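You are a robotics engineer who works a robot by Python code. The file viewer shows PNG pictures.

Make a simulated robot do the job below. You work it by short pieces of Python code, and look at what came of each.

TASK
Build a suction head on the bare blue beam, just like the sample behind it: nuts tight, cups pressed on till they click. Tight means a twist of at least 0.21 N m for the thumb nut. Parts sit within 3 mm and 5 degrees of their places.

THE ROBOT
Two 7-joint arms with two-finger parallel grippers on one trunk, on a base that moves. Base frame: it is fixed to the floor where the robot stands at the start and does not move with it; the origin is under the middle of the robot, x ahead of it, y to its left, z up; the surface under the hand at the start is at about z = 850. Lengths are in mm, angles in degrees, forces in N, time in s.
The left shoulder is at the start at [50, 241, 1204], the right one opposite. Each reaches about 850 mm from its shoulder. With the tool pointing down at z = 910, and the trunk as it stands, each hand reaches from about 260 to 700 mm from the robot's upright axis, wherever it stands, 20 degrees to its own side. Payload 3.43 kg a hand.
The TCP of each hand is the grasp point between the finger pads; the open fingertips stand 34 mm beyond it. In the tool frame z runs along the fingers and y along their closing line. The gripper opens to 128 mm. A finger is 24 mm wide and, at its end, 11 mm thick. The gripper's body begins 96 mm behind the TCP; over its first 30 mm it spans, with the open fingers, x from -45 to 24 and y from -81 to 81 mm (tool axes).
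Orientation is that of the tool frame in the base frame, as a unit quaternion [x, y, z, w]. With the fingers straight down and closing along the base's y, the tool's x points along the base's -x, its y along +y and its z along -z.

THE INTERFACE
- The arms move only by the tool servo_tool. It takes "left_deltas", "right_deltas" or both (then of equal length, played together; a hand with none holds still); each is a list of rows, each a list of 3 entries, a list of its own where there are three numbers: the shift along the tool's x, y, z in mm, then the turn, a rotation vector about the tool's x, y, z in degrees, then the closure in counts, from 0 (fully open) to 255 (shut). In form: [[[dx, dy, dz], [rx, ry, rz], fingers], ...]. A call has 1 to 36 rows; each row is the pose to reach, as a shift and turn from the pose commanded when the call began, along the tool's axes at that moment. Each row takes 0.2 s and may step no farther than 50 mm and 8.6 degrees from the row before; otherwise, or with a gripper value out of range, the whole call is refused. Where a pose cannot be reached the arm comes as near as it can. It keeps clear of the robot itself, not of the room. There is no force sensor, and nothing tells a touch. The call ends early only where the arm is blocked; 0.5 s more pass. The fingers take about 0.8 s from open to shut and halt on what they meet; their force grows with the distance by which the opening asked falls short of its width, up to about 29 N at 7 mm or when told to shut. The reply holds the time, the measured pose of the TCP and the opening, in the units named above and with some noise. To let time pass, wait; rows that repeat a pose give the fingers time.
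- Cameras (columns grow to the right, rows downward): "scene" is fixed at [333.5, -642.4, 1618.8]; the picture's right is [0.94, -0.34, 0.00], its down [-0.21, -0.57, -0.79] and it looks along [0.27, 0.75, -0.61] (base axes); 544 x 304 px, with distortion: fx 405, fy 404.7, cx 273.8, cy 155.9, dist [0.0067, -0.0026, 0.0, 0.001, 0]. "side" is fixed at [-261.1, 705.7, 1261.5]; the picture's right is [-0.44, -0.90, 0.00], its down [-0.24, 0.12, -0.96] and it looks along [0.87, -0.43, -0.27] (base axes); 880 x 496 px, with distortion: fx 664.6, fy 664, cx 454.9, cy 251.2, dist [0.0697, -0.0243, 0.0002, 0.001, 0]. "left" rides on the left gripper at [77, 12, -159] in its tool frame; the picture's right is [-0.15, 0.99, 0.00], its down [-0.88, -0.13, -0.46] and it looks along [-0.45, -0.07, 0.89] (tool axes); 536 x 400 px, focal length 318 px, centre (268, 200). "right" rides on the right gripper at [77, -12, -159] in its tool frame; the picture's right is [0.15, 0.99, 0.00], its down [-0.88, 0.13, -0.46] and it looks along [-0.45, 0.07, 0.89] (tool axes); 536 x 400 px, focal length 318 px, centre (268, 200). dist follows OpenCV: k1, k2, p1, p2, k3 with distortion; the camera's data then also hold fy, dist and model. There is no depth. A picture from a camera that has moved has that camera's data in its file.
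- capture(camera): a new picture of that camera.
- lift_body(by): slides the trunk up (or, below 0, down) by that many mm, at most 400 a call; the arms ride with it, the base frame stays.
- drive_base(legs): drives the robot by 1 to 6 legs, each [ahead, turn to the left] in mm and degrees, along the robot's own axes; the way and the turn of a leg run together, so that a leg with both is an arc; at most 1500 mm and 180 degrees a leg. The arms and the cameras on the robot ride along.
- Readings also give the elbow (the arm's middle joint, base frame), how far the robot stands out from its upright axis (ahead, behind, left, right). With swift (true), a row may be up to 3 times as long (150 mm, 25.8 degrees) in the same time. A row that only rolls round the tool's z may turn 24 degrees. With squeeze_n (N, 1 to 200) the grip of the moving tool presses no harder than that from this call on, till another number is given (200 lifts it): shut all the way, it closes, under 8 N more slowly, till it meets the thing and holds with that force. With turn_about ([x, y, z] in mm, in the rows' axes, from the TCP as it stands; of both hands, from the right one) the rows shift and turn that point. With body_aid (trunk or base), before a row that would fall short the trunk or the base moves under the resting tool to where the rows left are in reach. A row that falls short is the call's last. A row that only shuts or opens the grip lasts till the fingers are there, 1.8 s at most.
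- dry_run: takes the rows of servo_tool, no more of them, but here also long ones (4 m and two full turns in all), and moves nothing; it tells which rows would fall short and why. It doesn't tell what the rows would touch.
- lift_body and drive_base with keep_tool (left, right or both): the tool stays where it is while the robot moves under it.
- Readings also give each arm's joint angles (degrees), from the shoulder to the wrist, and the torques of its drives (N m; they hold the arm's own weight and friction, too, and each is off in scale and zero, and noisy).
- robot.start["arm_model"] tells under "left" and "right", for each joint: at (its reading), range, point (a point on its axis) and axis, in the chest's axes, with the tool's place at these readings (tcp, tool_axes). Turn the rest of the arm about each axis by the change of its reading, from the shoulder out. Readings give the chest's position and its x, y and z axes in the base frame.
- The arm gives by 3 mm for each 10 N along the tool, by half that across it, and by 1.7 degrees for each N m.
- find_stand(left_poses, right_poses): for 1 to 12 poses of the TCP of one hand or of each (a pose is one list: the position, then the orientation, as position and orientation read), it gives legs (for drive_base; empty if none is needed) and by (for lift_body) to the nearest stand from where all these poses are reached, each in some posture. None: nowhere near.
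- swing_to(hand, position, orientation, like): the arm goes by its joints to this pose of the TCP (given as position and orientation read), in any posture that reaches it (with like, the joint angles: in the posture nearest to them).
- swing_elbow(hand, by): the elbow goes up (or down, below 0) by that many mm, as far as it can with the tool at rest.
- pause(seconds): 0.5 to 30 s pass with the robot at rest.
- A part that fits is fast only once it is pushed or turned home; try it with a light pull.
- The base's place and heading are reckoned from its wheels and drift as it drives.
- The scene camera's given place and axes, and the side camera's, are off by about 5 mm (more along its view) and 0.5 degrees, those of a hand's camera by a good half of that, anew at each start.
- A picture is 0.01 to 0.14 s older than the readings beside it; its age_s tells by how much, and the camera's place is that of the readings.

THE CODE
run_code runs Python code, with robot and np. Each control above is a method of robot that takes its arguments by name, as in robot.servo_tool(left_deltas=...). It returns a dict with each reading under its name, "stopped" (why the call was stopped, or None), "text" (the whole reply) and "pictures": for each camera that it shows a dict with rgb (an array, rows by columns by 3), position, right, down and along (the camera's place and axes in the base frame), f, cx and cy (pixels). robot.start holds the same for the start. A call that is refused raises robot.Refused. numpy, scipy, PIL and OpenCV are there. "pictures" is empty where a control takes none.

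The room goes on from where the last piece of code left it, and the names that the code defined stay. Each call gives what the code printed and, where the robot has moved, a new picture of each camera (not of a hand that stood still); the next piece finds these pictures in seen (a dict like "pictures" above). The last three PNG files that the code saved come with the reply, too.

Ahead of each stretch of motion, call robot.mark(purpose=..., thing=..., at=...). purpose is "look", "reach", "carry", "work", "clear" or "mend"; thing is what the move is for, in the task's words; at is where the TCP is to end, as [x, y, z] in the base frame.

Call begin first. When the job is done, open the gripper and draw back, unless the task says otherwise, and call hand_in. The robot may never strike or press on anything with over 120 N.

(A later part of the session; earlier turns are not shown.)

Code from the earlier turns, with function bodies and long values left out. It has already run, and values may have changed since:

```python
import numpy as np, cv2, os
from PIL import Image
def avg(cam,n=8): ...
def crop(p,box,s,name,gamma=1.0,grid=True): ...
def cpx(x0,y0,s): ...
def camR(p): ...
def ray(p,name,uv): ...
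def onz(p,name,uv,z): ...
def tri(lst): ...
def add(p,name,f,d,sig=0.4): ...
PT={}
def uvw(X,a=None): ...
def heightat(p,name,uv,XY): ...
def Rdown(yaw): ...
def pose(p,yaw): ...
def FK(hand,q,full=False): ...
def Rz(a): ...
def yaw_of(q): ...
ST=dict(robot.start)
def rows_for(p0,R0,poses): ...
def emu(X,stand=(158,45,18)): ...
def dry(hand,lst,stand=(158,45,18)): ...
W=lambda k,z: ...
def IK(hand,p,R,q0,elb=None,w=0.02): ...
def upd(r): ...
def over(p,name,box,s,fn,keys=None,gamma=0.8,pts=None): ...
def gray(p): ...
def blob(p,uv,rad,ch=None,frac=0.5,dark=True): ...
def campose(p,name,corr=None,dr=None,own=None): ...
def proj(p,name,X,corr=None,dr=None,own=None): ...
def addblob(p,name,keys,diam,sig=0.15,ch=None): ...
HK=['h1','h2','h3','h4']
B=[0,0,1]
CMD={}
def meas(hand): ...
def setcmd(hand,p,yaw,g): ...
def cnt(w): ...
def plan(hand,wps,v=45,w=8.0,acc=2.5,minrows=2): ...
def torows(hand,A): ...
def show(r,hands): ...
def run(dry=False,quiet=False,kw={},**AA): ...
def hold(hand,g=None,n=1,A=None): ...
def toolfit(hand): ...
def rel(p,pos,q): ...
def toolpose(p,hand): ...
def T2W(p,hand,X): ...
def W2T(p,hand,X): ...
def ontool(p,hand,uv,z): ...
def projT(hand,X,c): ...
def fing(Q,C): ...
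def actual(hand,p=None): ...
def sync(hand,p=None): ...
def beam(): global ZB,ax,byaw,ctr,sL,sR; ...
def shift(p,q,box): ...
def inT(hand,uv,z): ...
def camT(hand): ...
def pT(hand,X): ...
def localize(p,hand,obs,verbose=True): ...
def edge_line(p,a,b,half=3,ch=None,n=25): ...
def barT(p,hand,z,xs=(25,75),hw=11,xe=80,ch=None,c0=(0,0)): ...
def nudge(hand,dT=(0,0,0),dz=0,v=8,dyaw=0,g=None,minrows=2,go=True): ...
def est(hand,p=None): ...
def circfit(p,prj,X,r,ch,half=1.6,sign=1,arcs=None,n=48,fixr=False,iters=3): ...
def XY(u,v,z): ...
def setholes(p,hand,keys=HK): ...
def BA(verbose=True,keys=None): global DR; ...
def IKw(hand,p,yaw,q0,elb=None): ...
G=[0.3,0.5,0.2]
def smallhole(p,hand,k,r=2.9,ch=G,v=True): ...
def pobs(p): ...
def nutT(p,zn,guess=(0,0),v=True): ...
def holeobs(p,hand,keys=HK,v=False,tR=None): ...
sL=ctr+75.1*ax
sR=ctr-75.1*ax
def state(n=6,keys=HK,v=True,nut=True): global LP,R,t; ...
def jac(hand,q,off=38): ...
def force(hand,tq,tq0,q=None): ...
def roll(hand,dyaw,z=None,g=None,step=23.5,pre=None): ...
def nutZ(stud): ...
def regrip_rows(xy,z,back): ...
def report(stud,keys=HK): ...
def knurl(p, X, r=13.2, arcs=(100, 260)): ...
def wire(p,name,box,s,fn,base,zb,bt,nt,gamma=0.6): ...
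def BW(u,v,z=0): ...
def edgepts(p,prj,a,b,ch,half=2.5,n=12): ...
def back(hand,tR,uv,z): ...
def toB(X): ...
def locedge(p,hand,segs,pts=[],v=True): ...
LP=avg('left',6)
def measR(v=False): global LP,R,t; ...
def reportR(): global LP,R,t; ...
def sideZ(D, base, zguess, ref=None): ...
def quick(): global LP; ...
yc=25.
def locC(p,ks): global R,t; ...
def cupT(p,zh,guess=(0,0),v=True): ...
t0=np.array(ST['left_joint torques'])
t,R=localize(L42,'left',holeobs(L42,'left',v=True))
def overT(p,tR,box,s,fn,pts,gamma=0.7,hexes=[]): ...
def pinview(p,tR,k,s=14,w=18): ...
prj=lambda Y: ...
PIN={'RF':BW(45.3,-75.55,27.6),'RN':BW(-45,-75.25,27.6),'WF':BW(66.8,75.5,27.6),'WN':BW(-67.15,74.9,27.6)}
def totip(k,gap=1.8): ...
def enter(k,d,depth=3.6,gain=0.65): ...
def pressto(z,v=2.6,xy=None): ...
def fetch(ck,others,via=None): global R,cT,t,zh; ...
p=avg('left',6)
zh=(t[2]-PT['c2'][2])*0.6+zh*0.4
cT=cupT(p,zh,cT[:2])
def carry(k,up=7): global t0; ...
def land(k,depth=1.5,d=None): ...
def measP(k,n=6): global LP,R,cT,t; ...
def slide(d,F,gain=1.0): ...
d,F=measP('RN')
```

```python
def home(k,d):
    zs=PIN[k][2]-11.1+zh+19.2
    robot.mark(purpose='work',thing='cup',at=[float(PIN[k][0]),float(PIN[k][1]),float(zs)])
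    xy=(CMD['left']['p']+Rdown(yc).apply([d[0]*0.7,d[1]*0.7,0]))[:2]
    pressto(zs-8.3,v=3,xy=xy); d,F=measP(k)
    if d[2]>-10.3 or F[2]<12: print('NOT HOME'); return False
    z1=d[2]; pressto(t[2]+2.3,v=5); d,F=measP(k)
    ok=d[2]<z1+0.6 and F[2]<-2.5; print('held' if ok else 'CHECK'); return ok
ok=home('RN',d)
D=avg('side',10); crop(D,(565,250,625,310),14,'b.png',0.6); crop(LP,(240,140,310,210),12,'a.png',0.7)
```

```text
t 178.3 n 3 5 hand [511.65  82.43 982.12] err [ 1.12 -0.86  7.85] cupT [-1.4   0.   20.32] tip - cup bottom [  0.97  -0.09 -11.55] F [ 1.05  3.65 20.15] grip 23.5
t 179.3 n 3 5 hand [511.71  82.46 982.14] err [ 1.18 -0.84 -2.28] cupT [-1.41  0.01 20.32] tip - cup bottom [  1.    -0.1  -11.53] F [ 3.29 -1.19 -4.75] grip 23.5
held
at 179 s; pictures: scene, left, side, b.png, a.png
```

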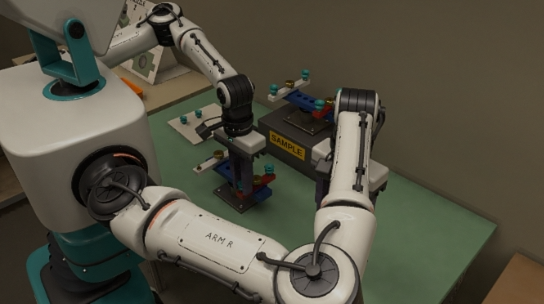

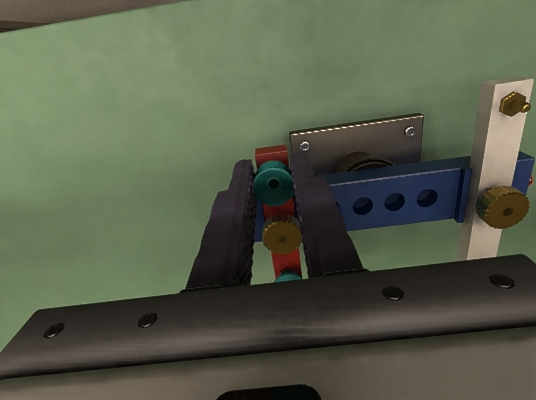

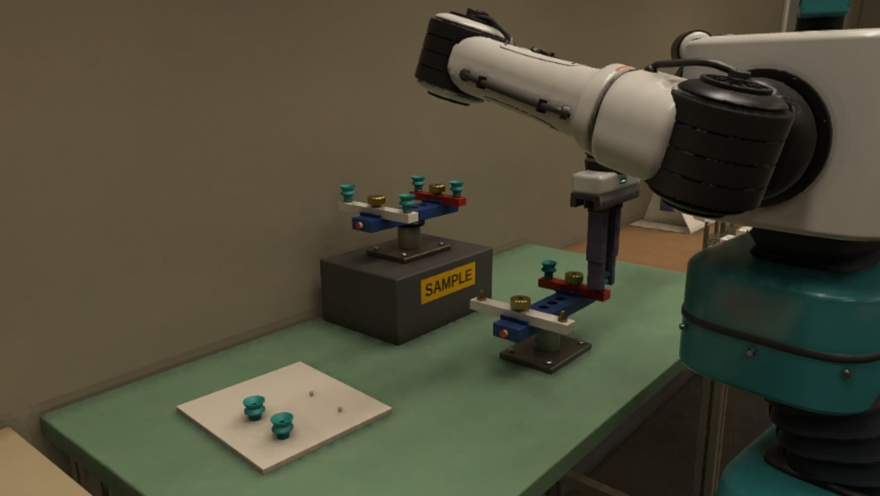

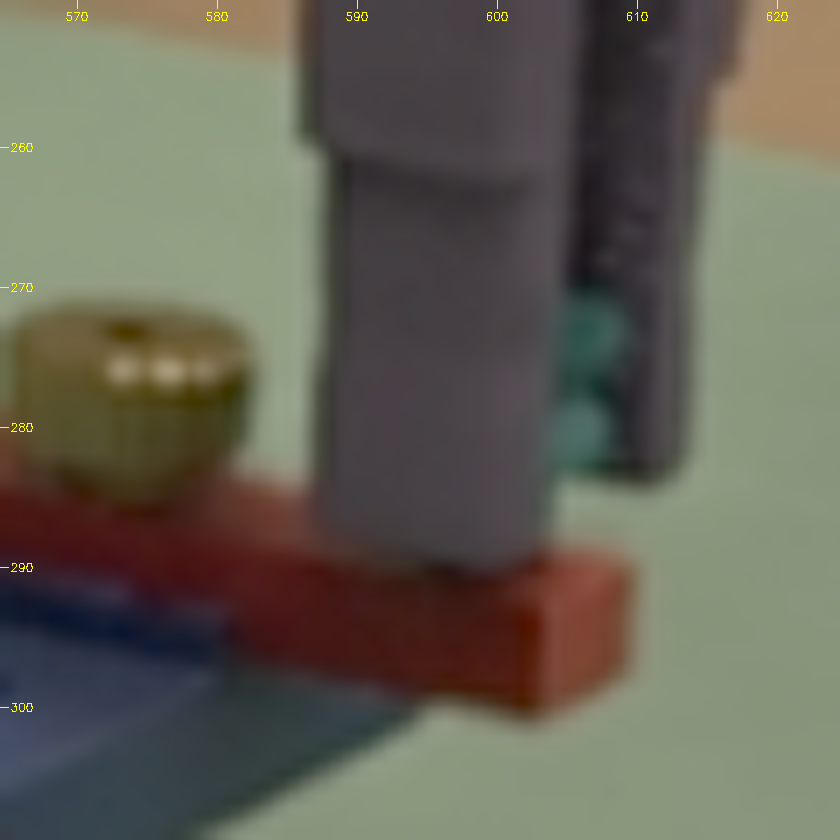

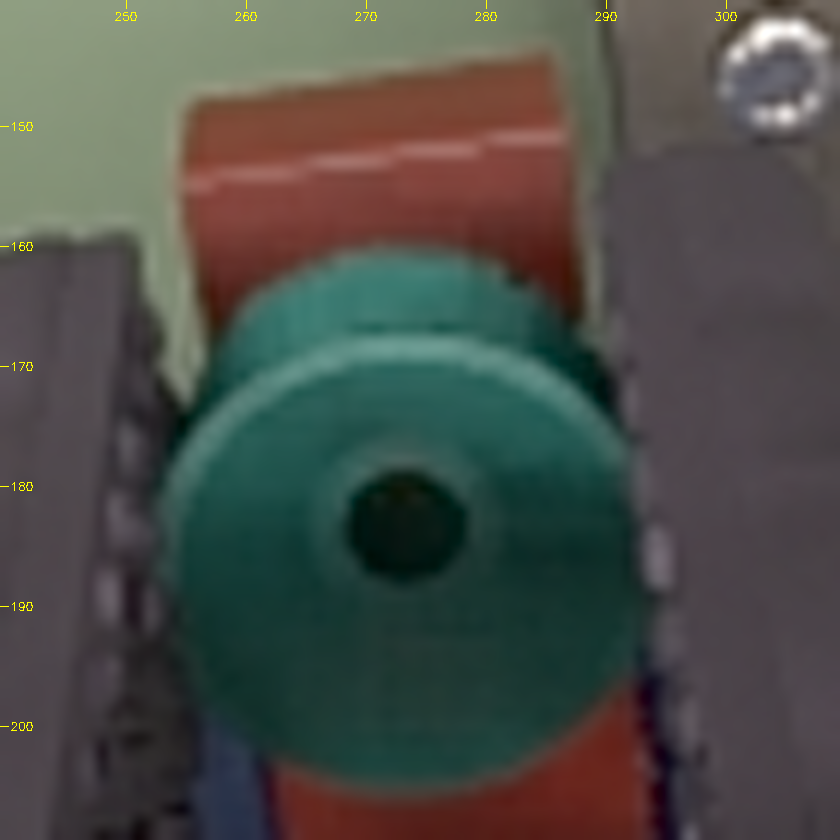

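```python
ok=fetch('c4',['c3']); print(ok)
D=avg('side',12); crop(D,(465,245,625,350),8,'b.png',0.6)
if ok:
    p=avg('left',6); locC(p,['c3']); cT=cupT(p,zh,cT[:2])
    if carry('WF',up=7):
        d,F=measP('WF'); overT(LP,(t,R),(60,40,340,230),4,'c.png',[(PT[k],7.6) for k in HK]+[(PIN['WN'],2),(PIN['WF']-[0,0,11],7.5)])
```

```text
18 rows every row is in reach
loc [500.49 599.68 923.41] yaw 24.64 tilt [0.04 0.07] d [ 1.43 -0.64 -0.98 -0.   -0.   -0.41] res [0.12 0.1 ]
cup in tool [ 0.14  1.84 48.16] err [ 0.86 -1.67 -1.59]
left t 186.0 pos [499.6 601.  893.9] err [ 0.23 -0.86 -0.6 ] yaw 24.96 tilt [0. 0.] grip 23.5 
  q [93.7, 60.8, -109.0, 81.6, 94.1, -74.6, 26.9] tq [12.06, -0.6, 6.68, -0.88, 0.13, -0.08, -0.13] chest z 1203.8  
[893.9, np.float64(894.4392230977942), np.float64(894.7)]
cup hole in tool [-0.85 -0.06 19.1 ] 3.25 0.07
True
loc [499.04 601.05 894.55] yaw 24.98 tilt [-0.14  0.05] d [ 0.87  0.97  0.12  0.   -0.   -0.01] res [0.]
cup hole in tool [-0.85 -0.06 19.1 ] 3.24 0.07
15 rows every row is in reach
left t 189.4 pos [ 549.1  267.  1000. ] err [0.03 1.   0.56] yaw 24.96 tilt [ 0.02 -0.11] grip 23.5 
  q [104.0, 27.3, -101.5, 100.7, 101.3, -82.9, 78.4] tq [13.76, 0.4, 6.62, -1.01, 0.04, -0.05, -0.12] chest z 1204.1  
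t 189.4 n 4 6 hand [548.96 266.01 999.86] err [-0.12  0.01  0.42] cupT [-0.88 -0.06 19.1 ] tip - cup bottom [-0.12 -0.06  7.42] F [-0. -0. -0.] grip 23.5
at 189 s; pictures: scene, left, side, a.png, b.png, c.png
```

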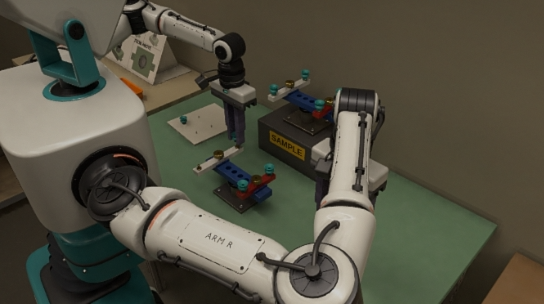

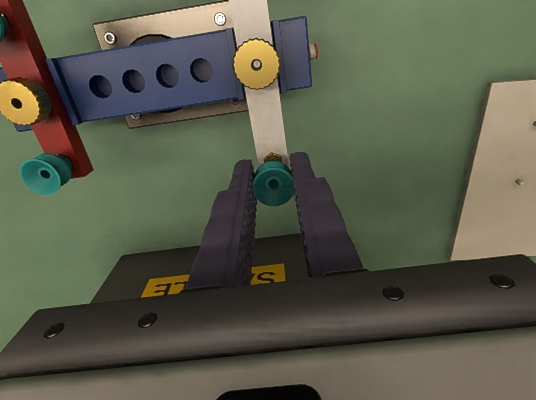

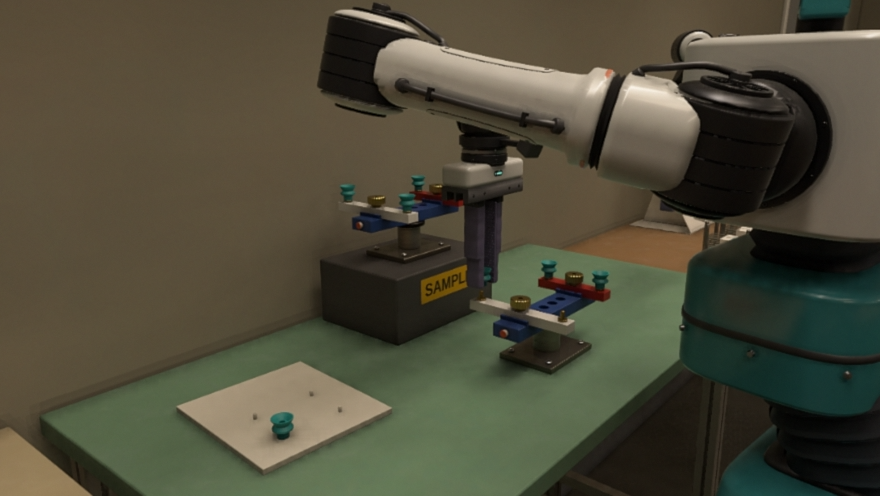

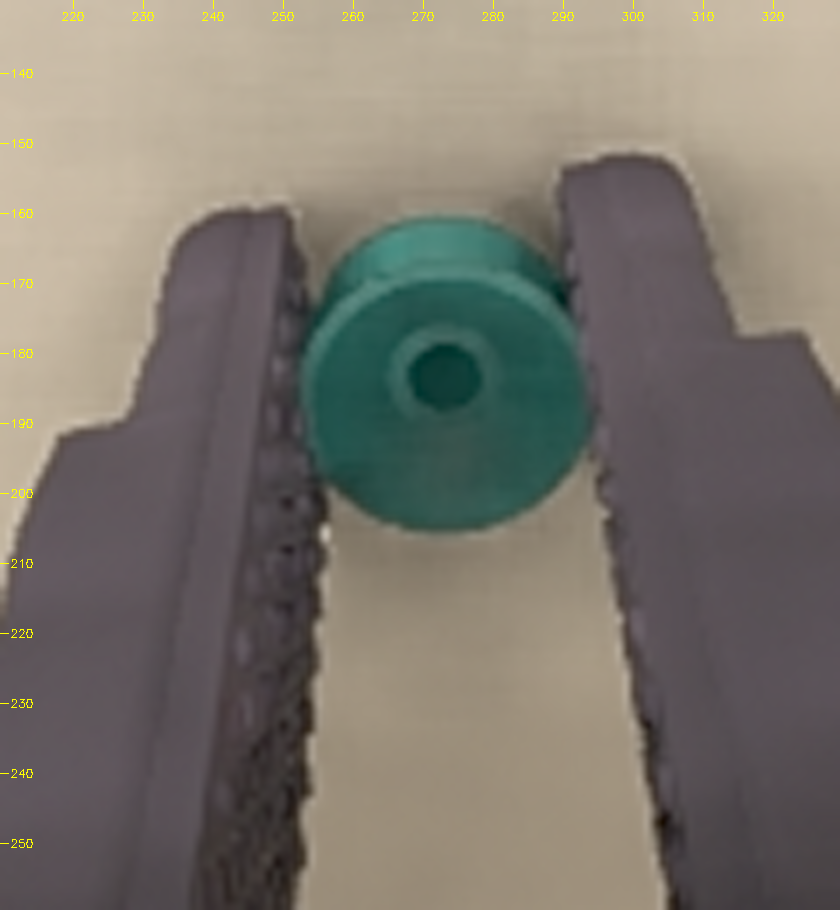

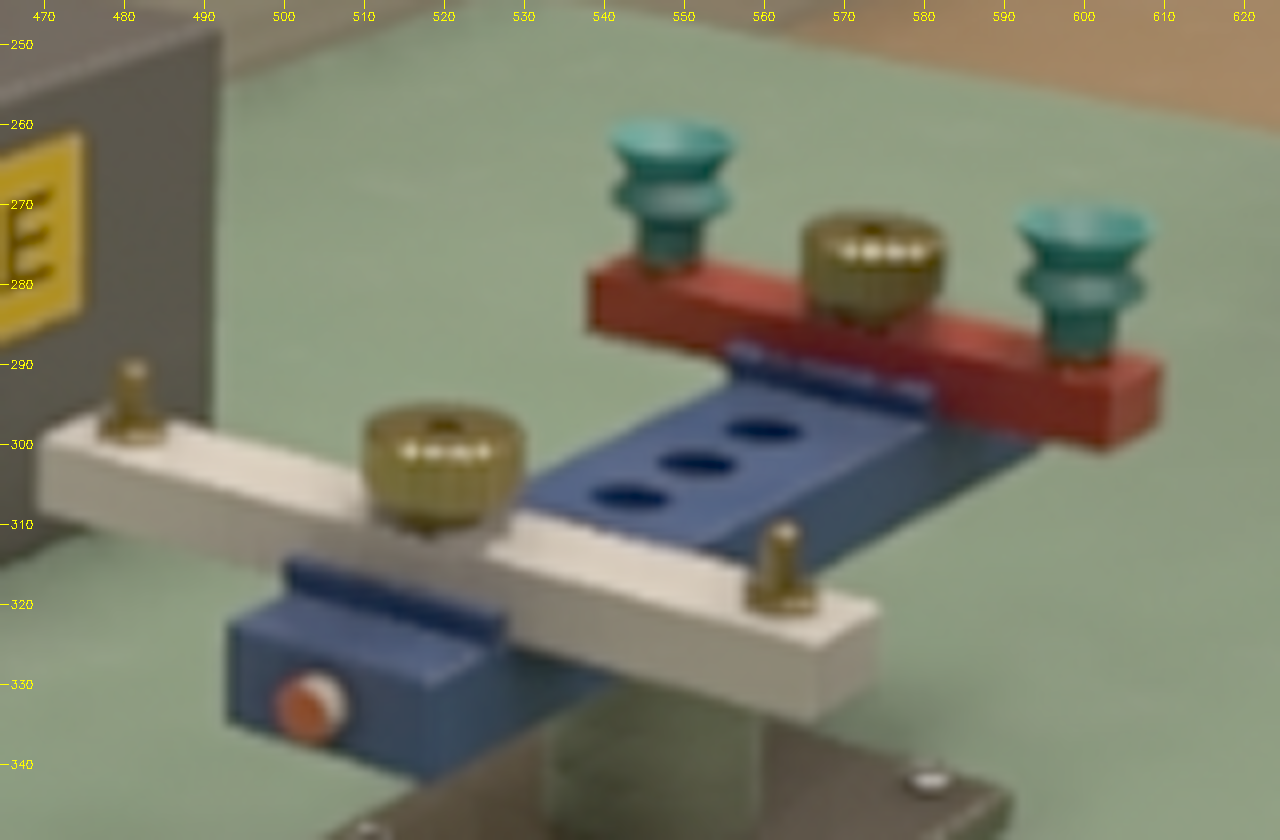

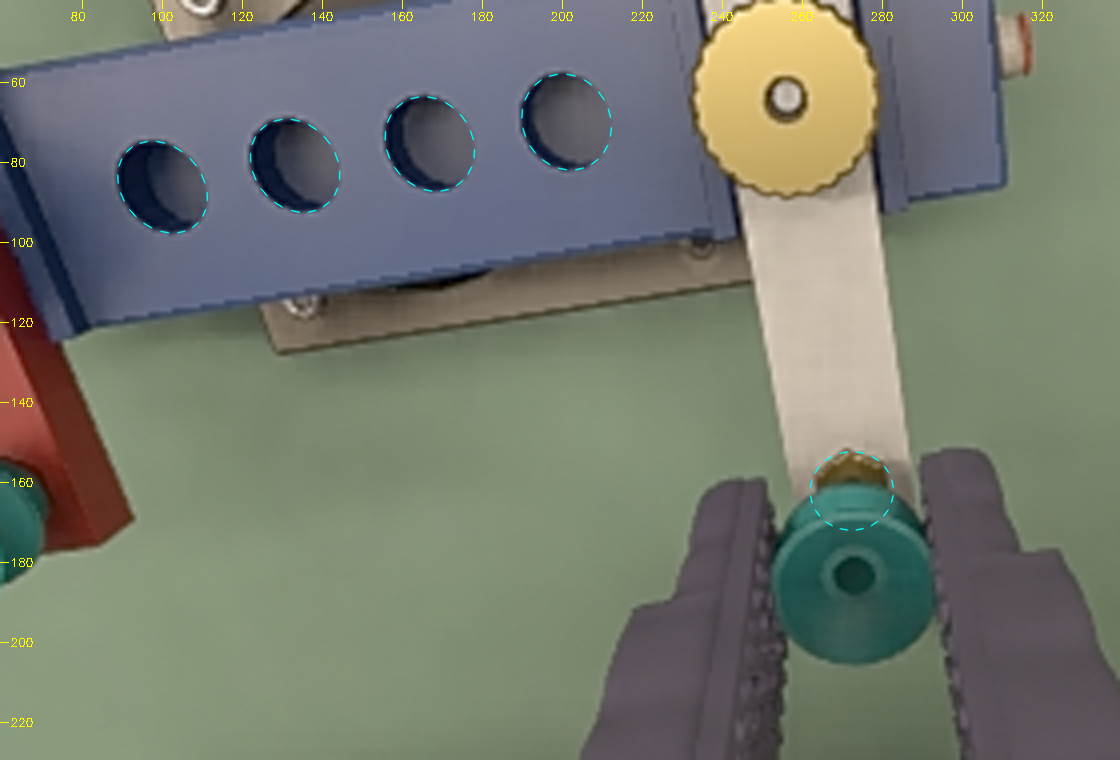

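```python
BI=np.array([0.5,0,0])
def entered(d,F): return d[2]<-0.9 and F[2]<2.5 and np.hypot(*(d-BI)[:2])<1.2
p=CMD['left']['p']+Rdown(yc).apply([-0.5,-0.05,0]); p[2]-=d[2]+1.8
run(left=plan('left',[(p+[0,0,3.5],yc,None),(p,yc,None)],v=2.8,acc=1.2),quiet=True); d,F=measP('WF')
for i in range(2):
    if entered(d,F): break
    slide(d-BI,F); d,F=measP('WF')
ok=False
if entered(d,F): ok=home('WF',d-BI)
D=avg('side',10); crop(D,(455,260,515,320),14,'b.png',0.6); crop(LP,(240,140,310,210),12,'a.png',0.7)
```

```text
t 190.6 n 4 5 hand [548.67 264.27 991.89] err [-0.88 -1.9   1.67] cupT [-0.88 -0.07 19.1 ] tip - cup bottom [-1.07  1.37 -0.55] F [-0.58  0.3   2.63] grip 23.5
t 191.5 n 4 5 hand [550.16 266.83 990.86] err [-0.24 -1.24  0.78] cupT [-0.89 -0.06 19.1 ] tip - cup bottom [ 1.31 -0.28 -1.58] F [-0.32 -0.66  0.59] grip 23.5
t 193.0 n 4 5 hand [549.37 266.35 980.74] err [-0.59 -1.31  7.7 ] cupT [-0.89 -0.03 19.1 ] tip - cup bottom [  0.48  -0.28 -11.7 ] F [-4.22  1.45 16.54] grip 23.5
t 194.0 n 4 5 hand [549.41 266.4  980.77] err [-0.55 -1.25 -2.26] cupT [-0.89 -0.07 19.1 ] tip - cup bottom [  0.49  -0.27 -11.67] F [-1.29 -0.89 -7.31] grip 23.5
held
at 194 s; pictures: scene, left, side, b.png, a.png
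```

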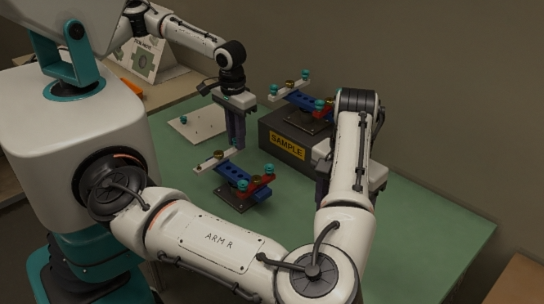

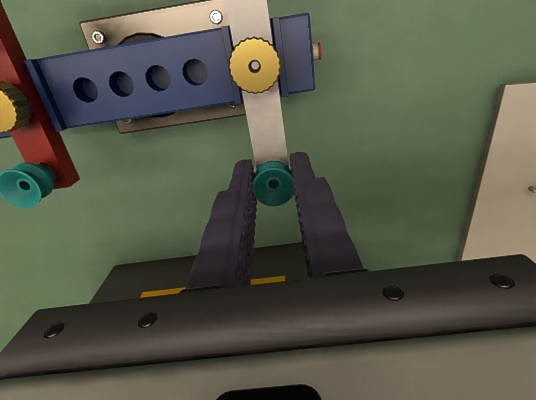

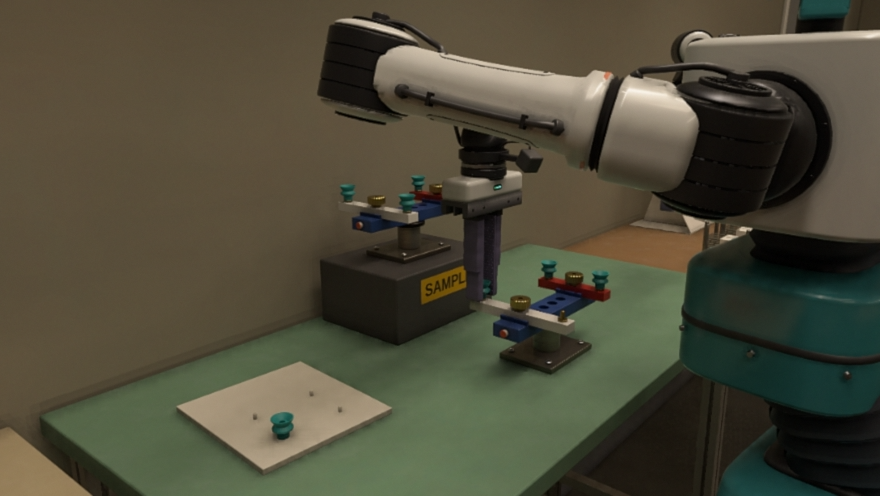

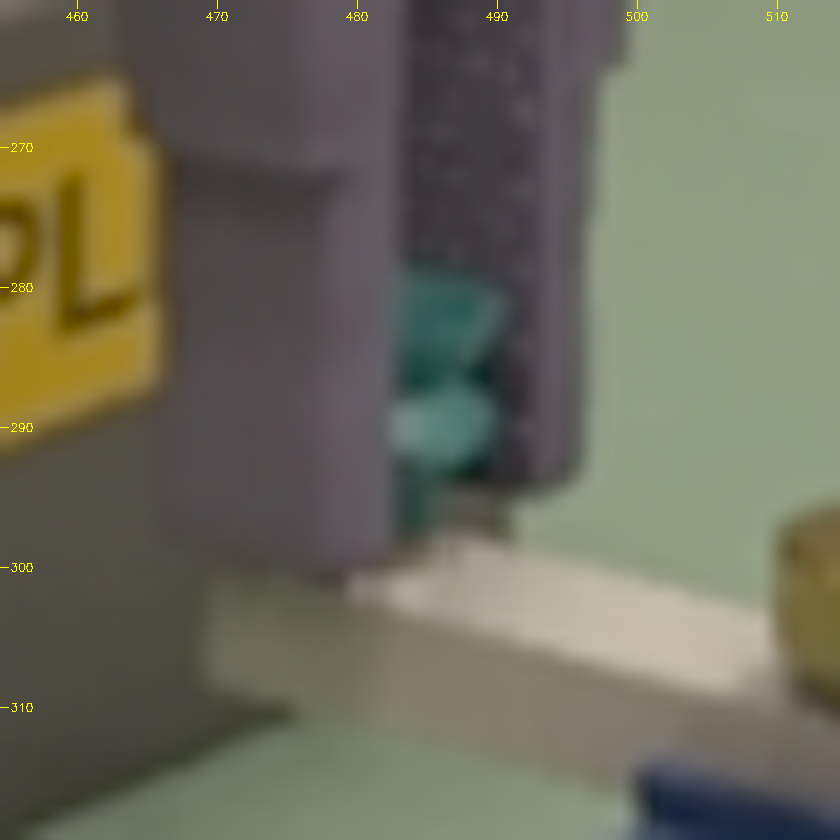

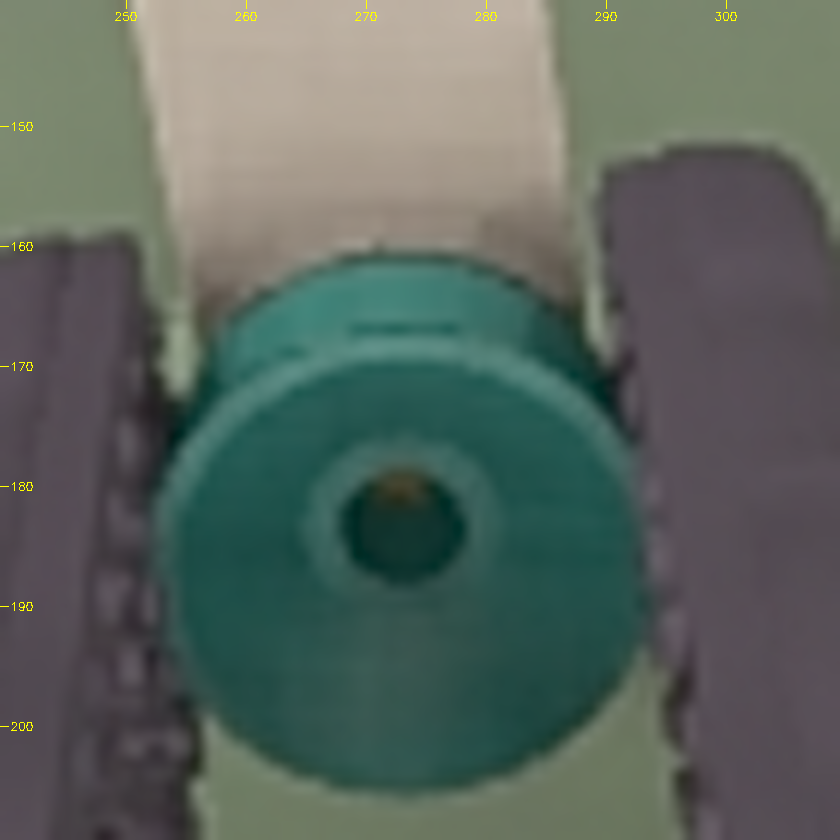

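```python
ok=fetch('c3',[]); print(ok)
if ok:
    if carry('WN',up=7):
        d,F=measP('WN'); overT(LP,(t,R),(80,110,340,280),4,'c.png',[(PT[k],7.6) for k in HK]+[(PIN['WN']-[0,0,11],7.5),(np.r_[sL[:2],957.5],3.3)])
```

```text
13 rows every row is in reach
loc [444.31 579.13 925.96] yaw 25.01 tilt [-0.01  0.07] d [ 0.89 -0.45  0.24 -0.   -0.   -0.  ] res [0.]
cup in tool [ 0.23  1.8  50.71] err [ 0.98 -1.6   0.96]
left t 199.7 pos [443.9 581.3 893.7] err [ 0.87  0.09 -0.8 ] yaw 25.18 tilt [0.09 0.14] grip 23.6 
  q [96.8, 70.8, -111.8, 97.0, 90.3, -74.5, 32.7] tq [10.19, -1.49, 6.6, -0.27, 0.06, -0.11, -0.11] chest z 1204.1  
[893.7, np.float64(895.4631553783472), np.float64(894.7)]
cup hole in tool [ 1.12 -0.05 19.37] 3.2 0.06
True
16 rows every row is in reach
left t 203.4 pos [ 429.9  210.8 1000.7] err [0.21 1.08 0.98] yaw 25.18 tilt [0.11 0.02] grip 23.6 
  q [108.7, 27.8, -101.0, 126.2, 102.2, -78.8, 102.6] tq [10.7, -0.36, 5.71, -1.7, 0.0, -0.09, -0.05] chest z 1203.8  
t 203.4 n 2 3 hand [ 430.17  209.78 1000.65] err [0.48 0.06 0.93] cupT [ 1.05 -0.02 19.37] tip - cup bottom [0.59 0.13 7.93] F [-0. -0. -0.] grip 23.6
at 203 s; pictures: scene, left, side, a.png, c.png
```

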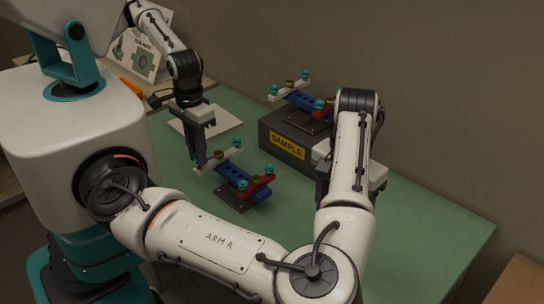

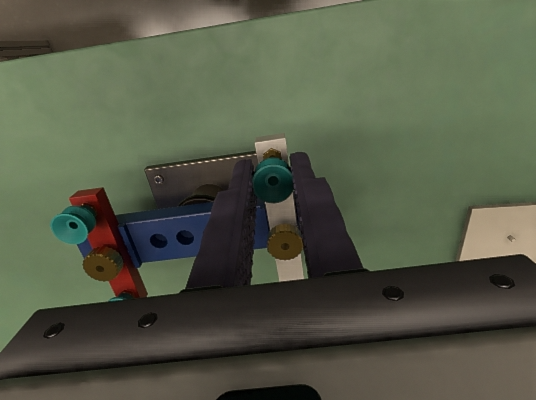

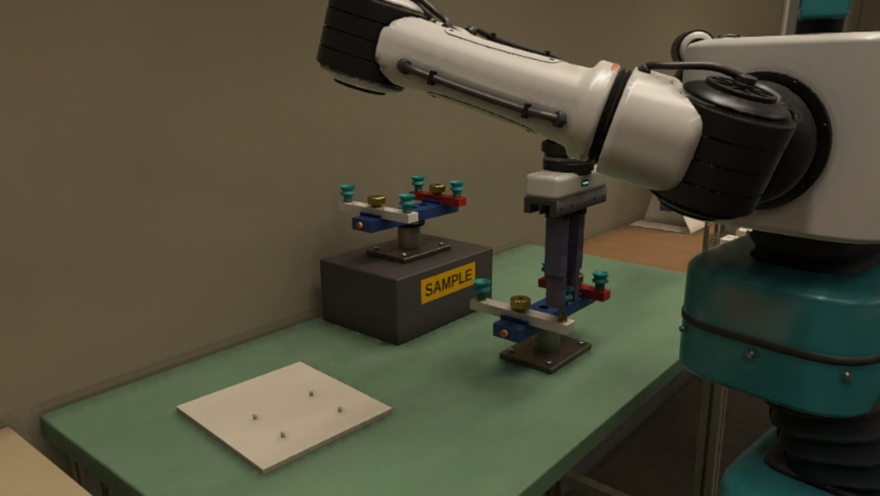

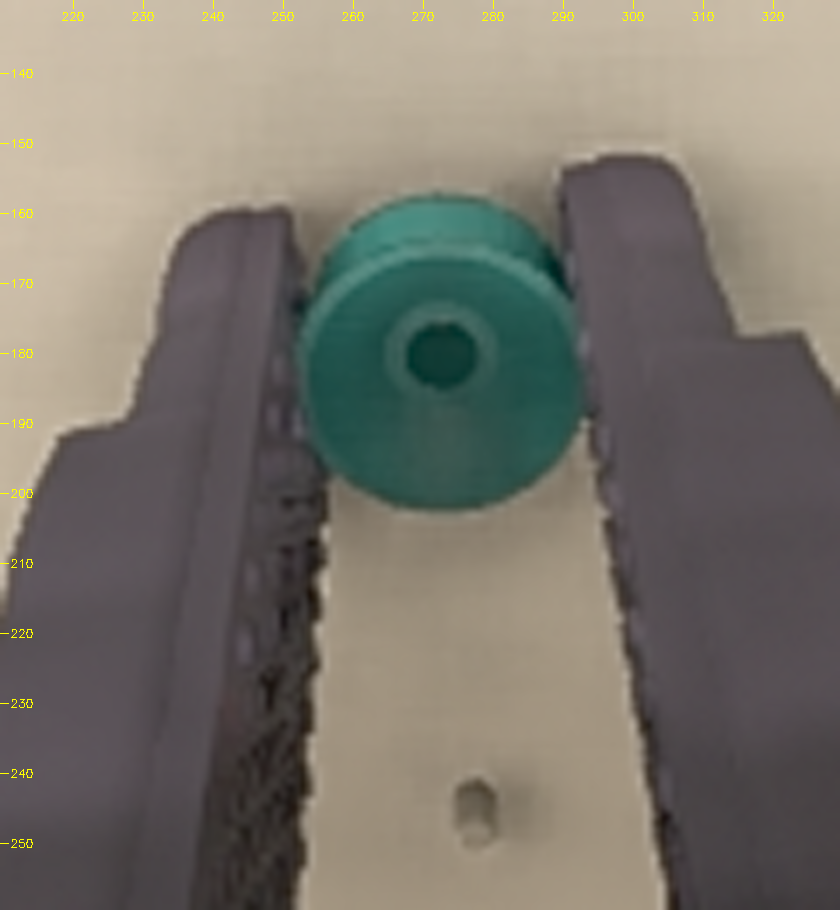

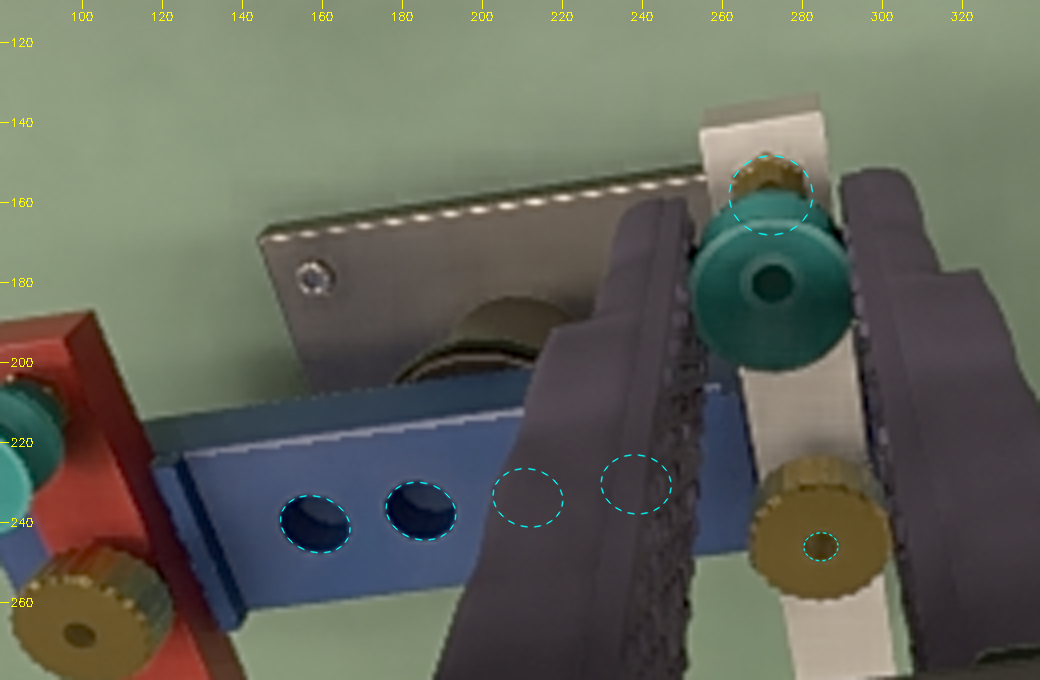

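```python
BI=np.array([0.5,0.3,0])
p=np.array([430.85,210.45,CMD['left']['p'][2]-d[2]-1.3])
run(left=plan('left',[(p+[0,0,3.5],yc,None),(p,yc,None)],v=2.8,acc=1.2),quiet=True); d,F=measP('WN')
for i in range(2):
    if entered(d,F): break
    slide(d-BI,F,gain=0.85); d,F=measP('WN')
ok=False
if entered(d,F): ok=home('WN',d-BI)
D=avg('side',10); crop(D,(535,280,595,340),14,'b.png',0.6); crop(LP,(240,140,310,210),12,'a.png',0.7)
```

```text
t 204.6 n 2 2 hand [430.63 209.83 991.93] err [-0.22 -0.62  1.44] cupT [ 1.04 -0.02 19.37] tip - cup bottom [ 0.96  0.25 -0.78] F [ 0.38  0.03 -0.67] grip 23.6
t 205.3 n 2 2 hand [430.58 209.85 990.68] err [ 0.07 -0.39  0.99] cupT [ 1.05 -0.02 19.37] tip - cup bottom [ 0.96  0.25 -2.04] F [-0.07 -0.    0.02] grip 23.6
t 207.0 n 1 1 hand [429.7  210.06 981.81] err [-0.53 -0.02  8.5 ] cupT [ 1.05 -0.02 19.37] tip - cup bottom [  0.3   -0.28 -10.91] F [-2.31  2.15 20.86] grip 23.6
t 208.2 n 1 1 hand [429.88 209.61 984.9 ] err [-0.35 -0.47  0.79] cupT [ 1.05 -0.03 19.37] tip - cup bottom [ 0.26  0.1  -7.82] F [ 0.57  1.78 -3.67] grip 23.6
CHECK
at 208 s; pictures: scene, left, side, b.png, a.png
```

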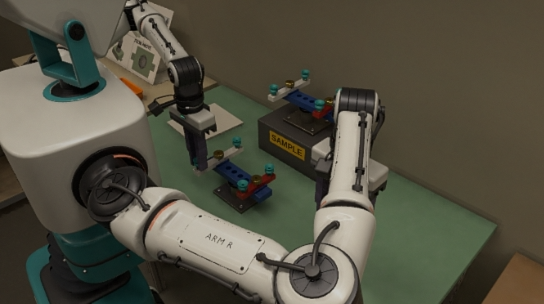

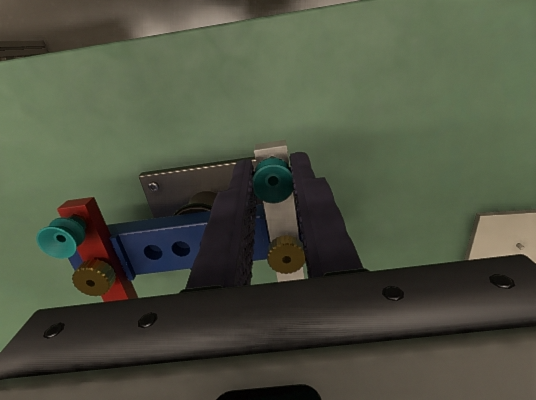

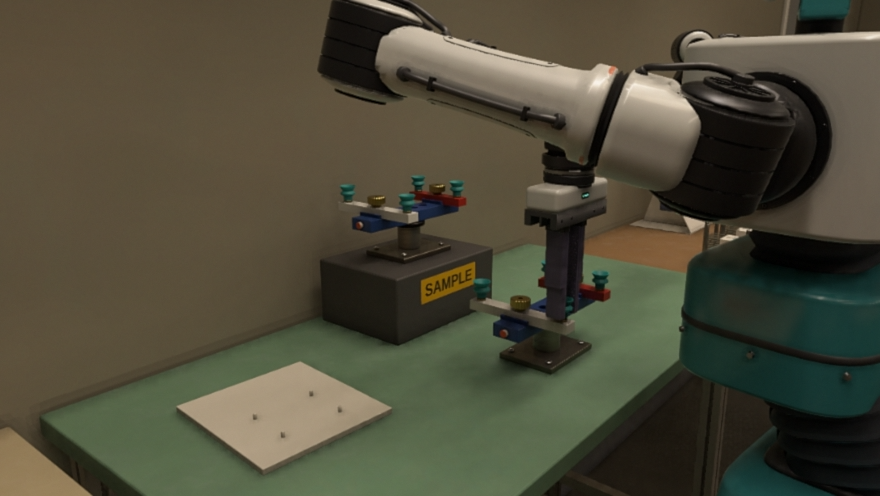

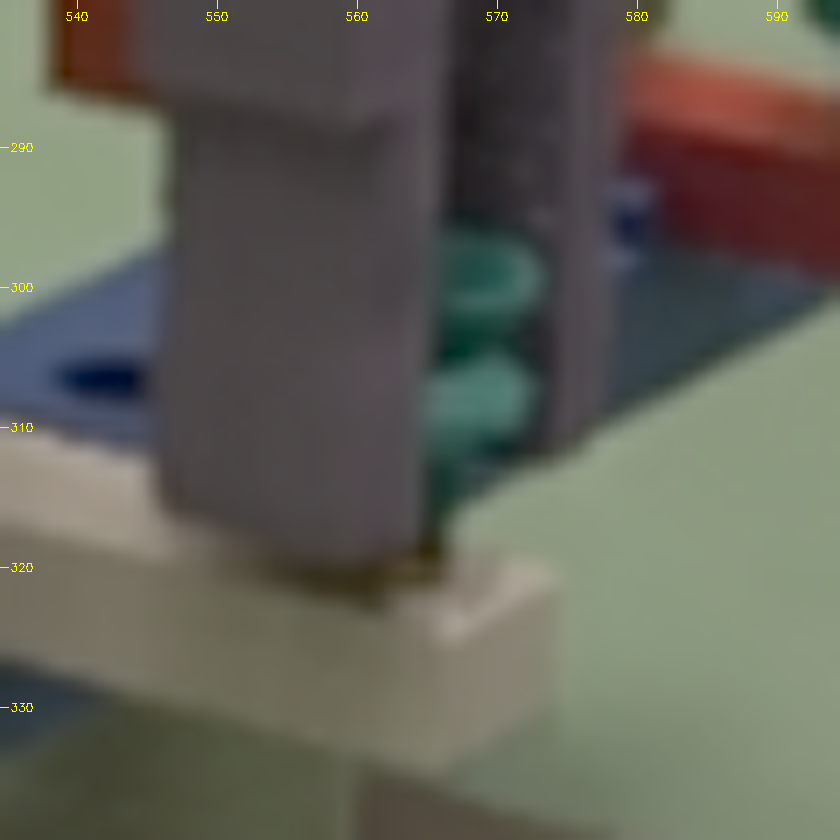

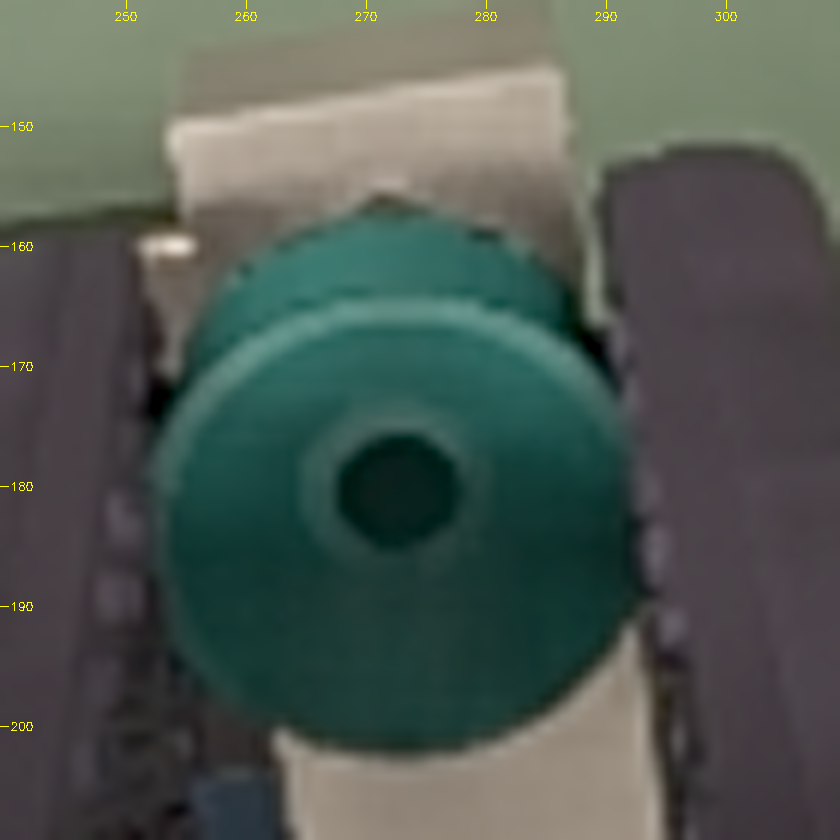

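```python
def locAll(p,v=True):
    t,R=toolpose(p,'left'); 
    for it in range(2):
        prj=lambda Y:pT('left',(np.array(Y)-t)@R); ob=[]
        for k in ('h3','h4'):
            X,rr,e=circfit(p,prj,PT[k],7.7,B,half=3 if it==0 else 1.6); X,rr,e=circfit(p,prj,X,7.7,B)
            if v and it: print(k,rr,e)
            if e<0.3: ob.append((PT[k],prj(X),0.12))
        for s_ in (sR,sL):
            X0=np.r_[s_[:2],957.5]; X,rr,e=circfit(p,prj,X0,3.3,G,half=2.5 if it==0 else 1.3); X,rr,e=circfit(p,prj,X,3.3,G,half=1.3)
            if v and it: print('nut',rr,e)
            if e<0.3: ob.append((X0,prj(X),0.2))
        t,R=localize(p,'left',ob,v and it==1)
    return t,R
LP=avg('left',12); t,R=locAll(LP); print((PIN['WN']-t)@R-cT-[0,0,19.2], ST['left_position'], toolpose(LP,'left')[0],CMD['left']['p'])
overT(LP,(t,R),(30,130,340,300),4,'a.png',[(PT[k],7.6) for k in HK]+[(np.r_[s_[:2],957.5],3.3) for s_ in(sL,sR)])
D=avg('side',16)
def cupwire(D,box,s,fn,keys,top=967.8):
    a=crop(D,box,s,None,0.6)
    for k in keys:
        for z,r_ in((top,12.6),):
            Q=[proj(D,'side',np.r_[PIN[k][:2]+r_*np.array([np.cos(q),np.sin(q)]),z]) for q in np.linspace(0,2*np.pi,41)]
            Q=[(int((q[0]-box[0]+.5)*s*16),int((q[1]-box[1]+.5)*s*16)) for q in Q]
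            for i in range(40): cv2.line(a,Q[i],Q[i+1],(255,0,255),1,cv2.LINE_AA,4)
    Image.fromarray(a).save(fn)
cupwire(D,(465,255,615,335),9,'b.png',['WN','WF','RN'])
```

```text
h3 7.646182457715077 0.10443112974376034
h4 7.678515095058655 0.08892599616553394
nut 3.251320729504367 0.08804320183325254
nut 3.2599429723243563 0.0694317939350444
loc [430.13 209.5  984.42] yaw 24.99 tilt [0.06 0.16] d [-0.19 -1.09 -0.72 -0.01 -0.01  0.02] res [0.06 0.03 0.02 0.06]
[ 0.45  0.31 -8.3 ] [430.7, 210.0, 984.0] [430.32 210.59 985.14] [430.23 210.08 984.11]
at 208 s; pictures: a.png, b.png
```

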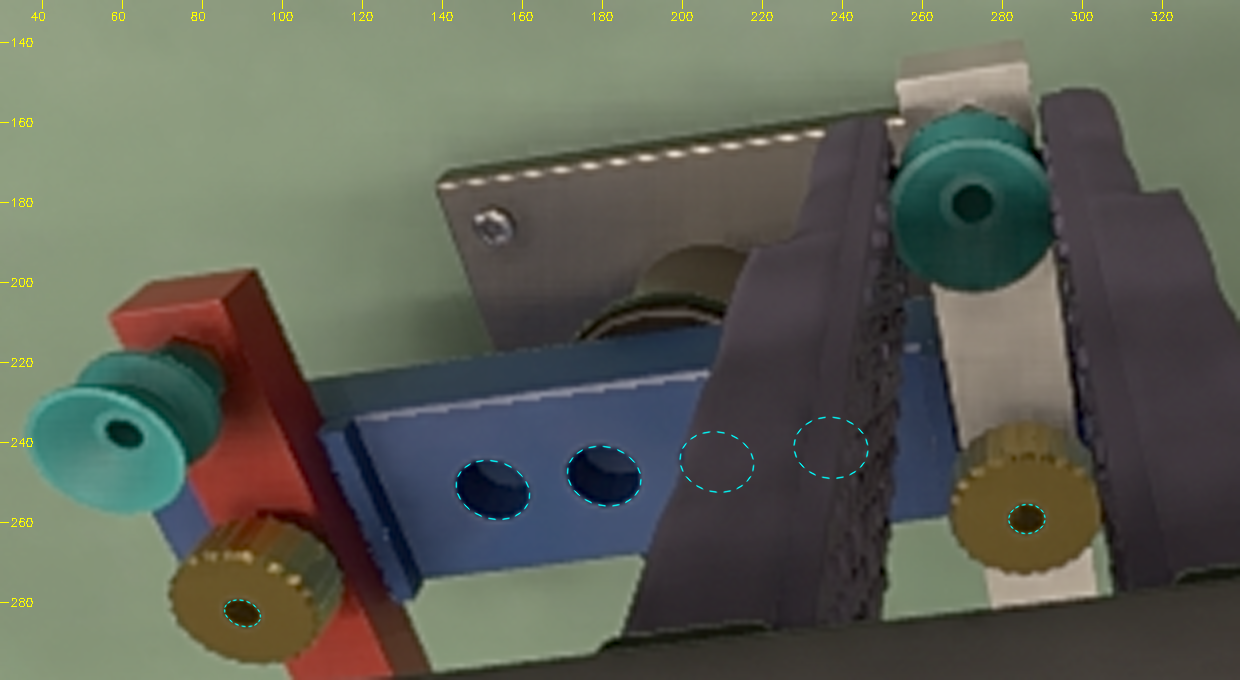

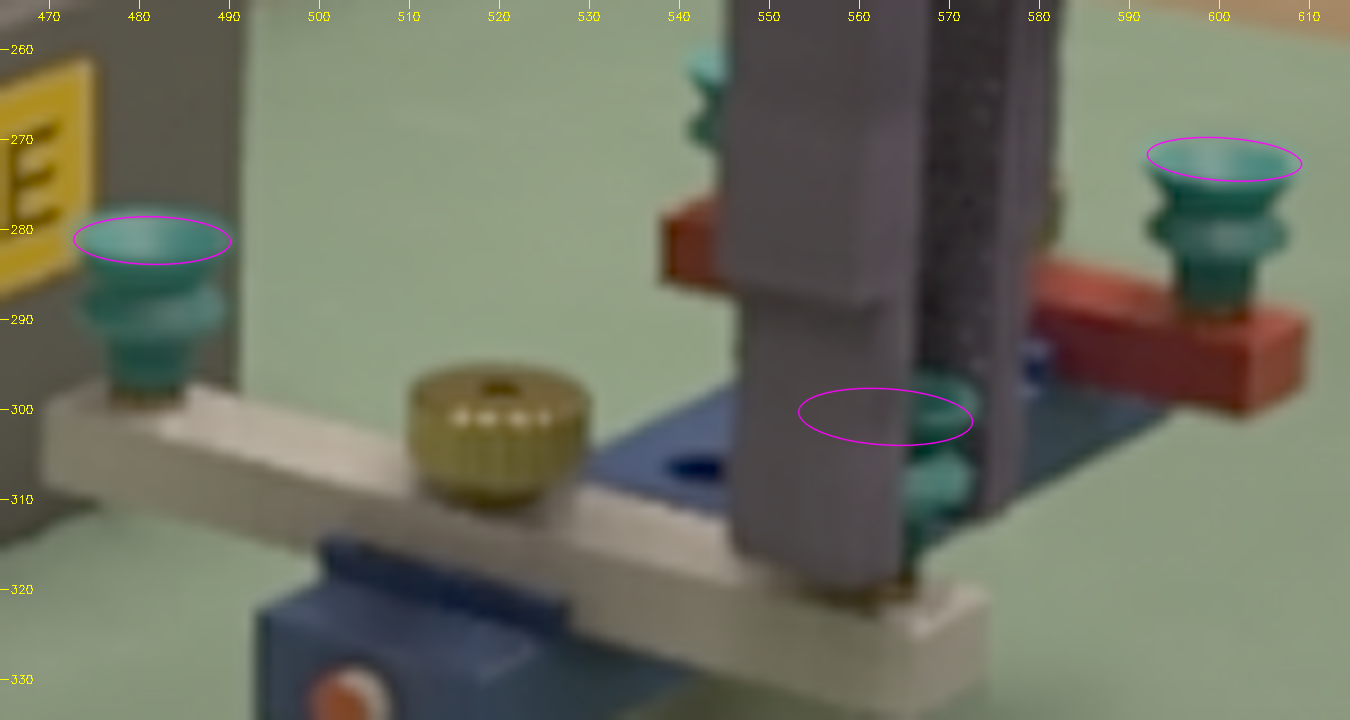

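```python
def measW():
    global t,R,LP,cT
    LP=avg('left',8); t,R=locAll(LP,False); cT=cupT(LP,zh,cT[:2],v=False)
    d=(PIN['WN']-t)@R-cT-[0,0,19.2]; F=force('left',ST['left_joint torques'],t0)
    print('t',ST['time_s'],'hand',t,'err',t-CMD['left']['p'],'cupT',cT,'tip - cup bottom',d,'F',F,'tq',ST['left_joint torques']); return d,F
robot.mark(purpose='work',thing='cup',at=[430.1,209.5,981.3])
pressto(977.5,v=2.6,xy=[430.2,209.8]); d,F=measW()
pressto(971.5,v=2.6); d,F=measW()
D=avg('side',12); cupwire(D,(465,255,615,335),9,'b.png',['WN','WF','RN']); crop(LP,(240,140,310,210),12,'a.png',0.6)
```

```text
t 209.2 hand [429.99 209.65 981.54] err [-0.21 -0.15  4.04] cupT [ 1.04 -0.01 19.37] tip - cup bottom [  0.31   0.08 -11.17] F [-2.6   2.34  5.49] tq [9.72, 0.04, 5.27, -1.86, -0.63, 0.77, -0.13]
t 210.1 hand [429.95 209.68 981.45] err [-0.25 -0.12  9.95] cupT [ 1.04 -0.02 19.37] tip - cup bottom [  0.33   0.06 -11.27] F [-3.84  4.09 22.69] tq [5.08, -1.15, 1.56, -1.17, -0.94, 1.27, -0.09]
at 210 s; pictures: scene, left, side, b.png, a.png
```

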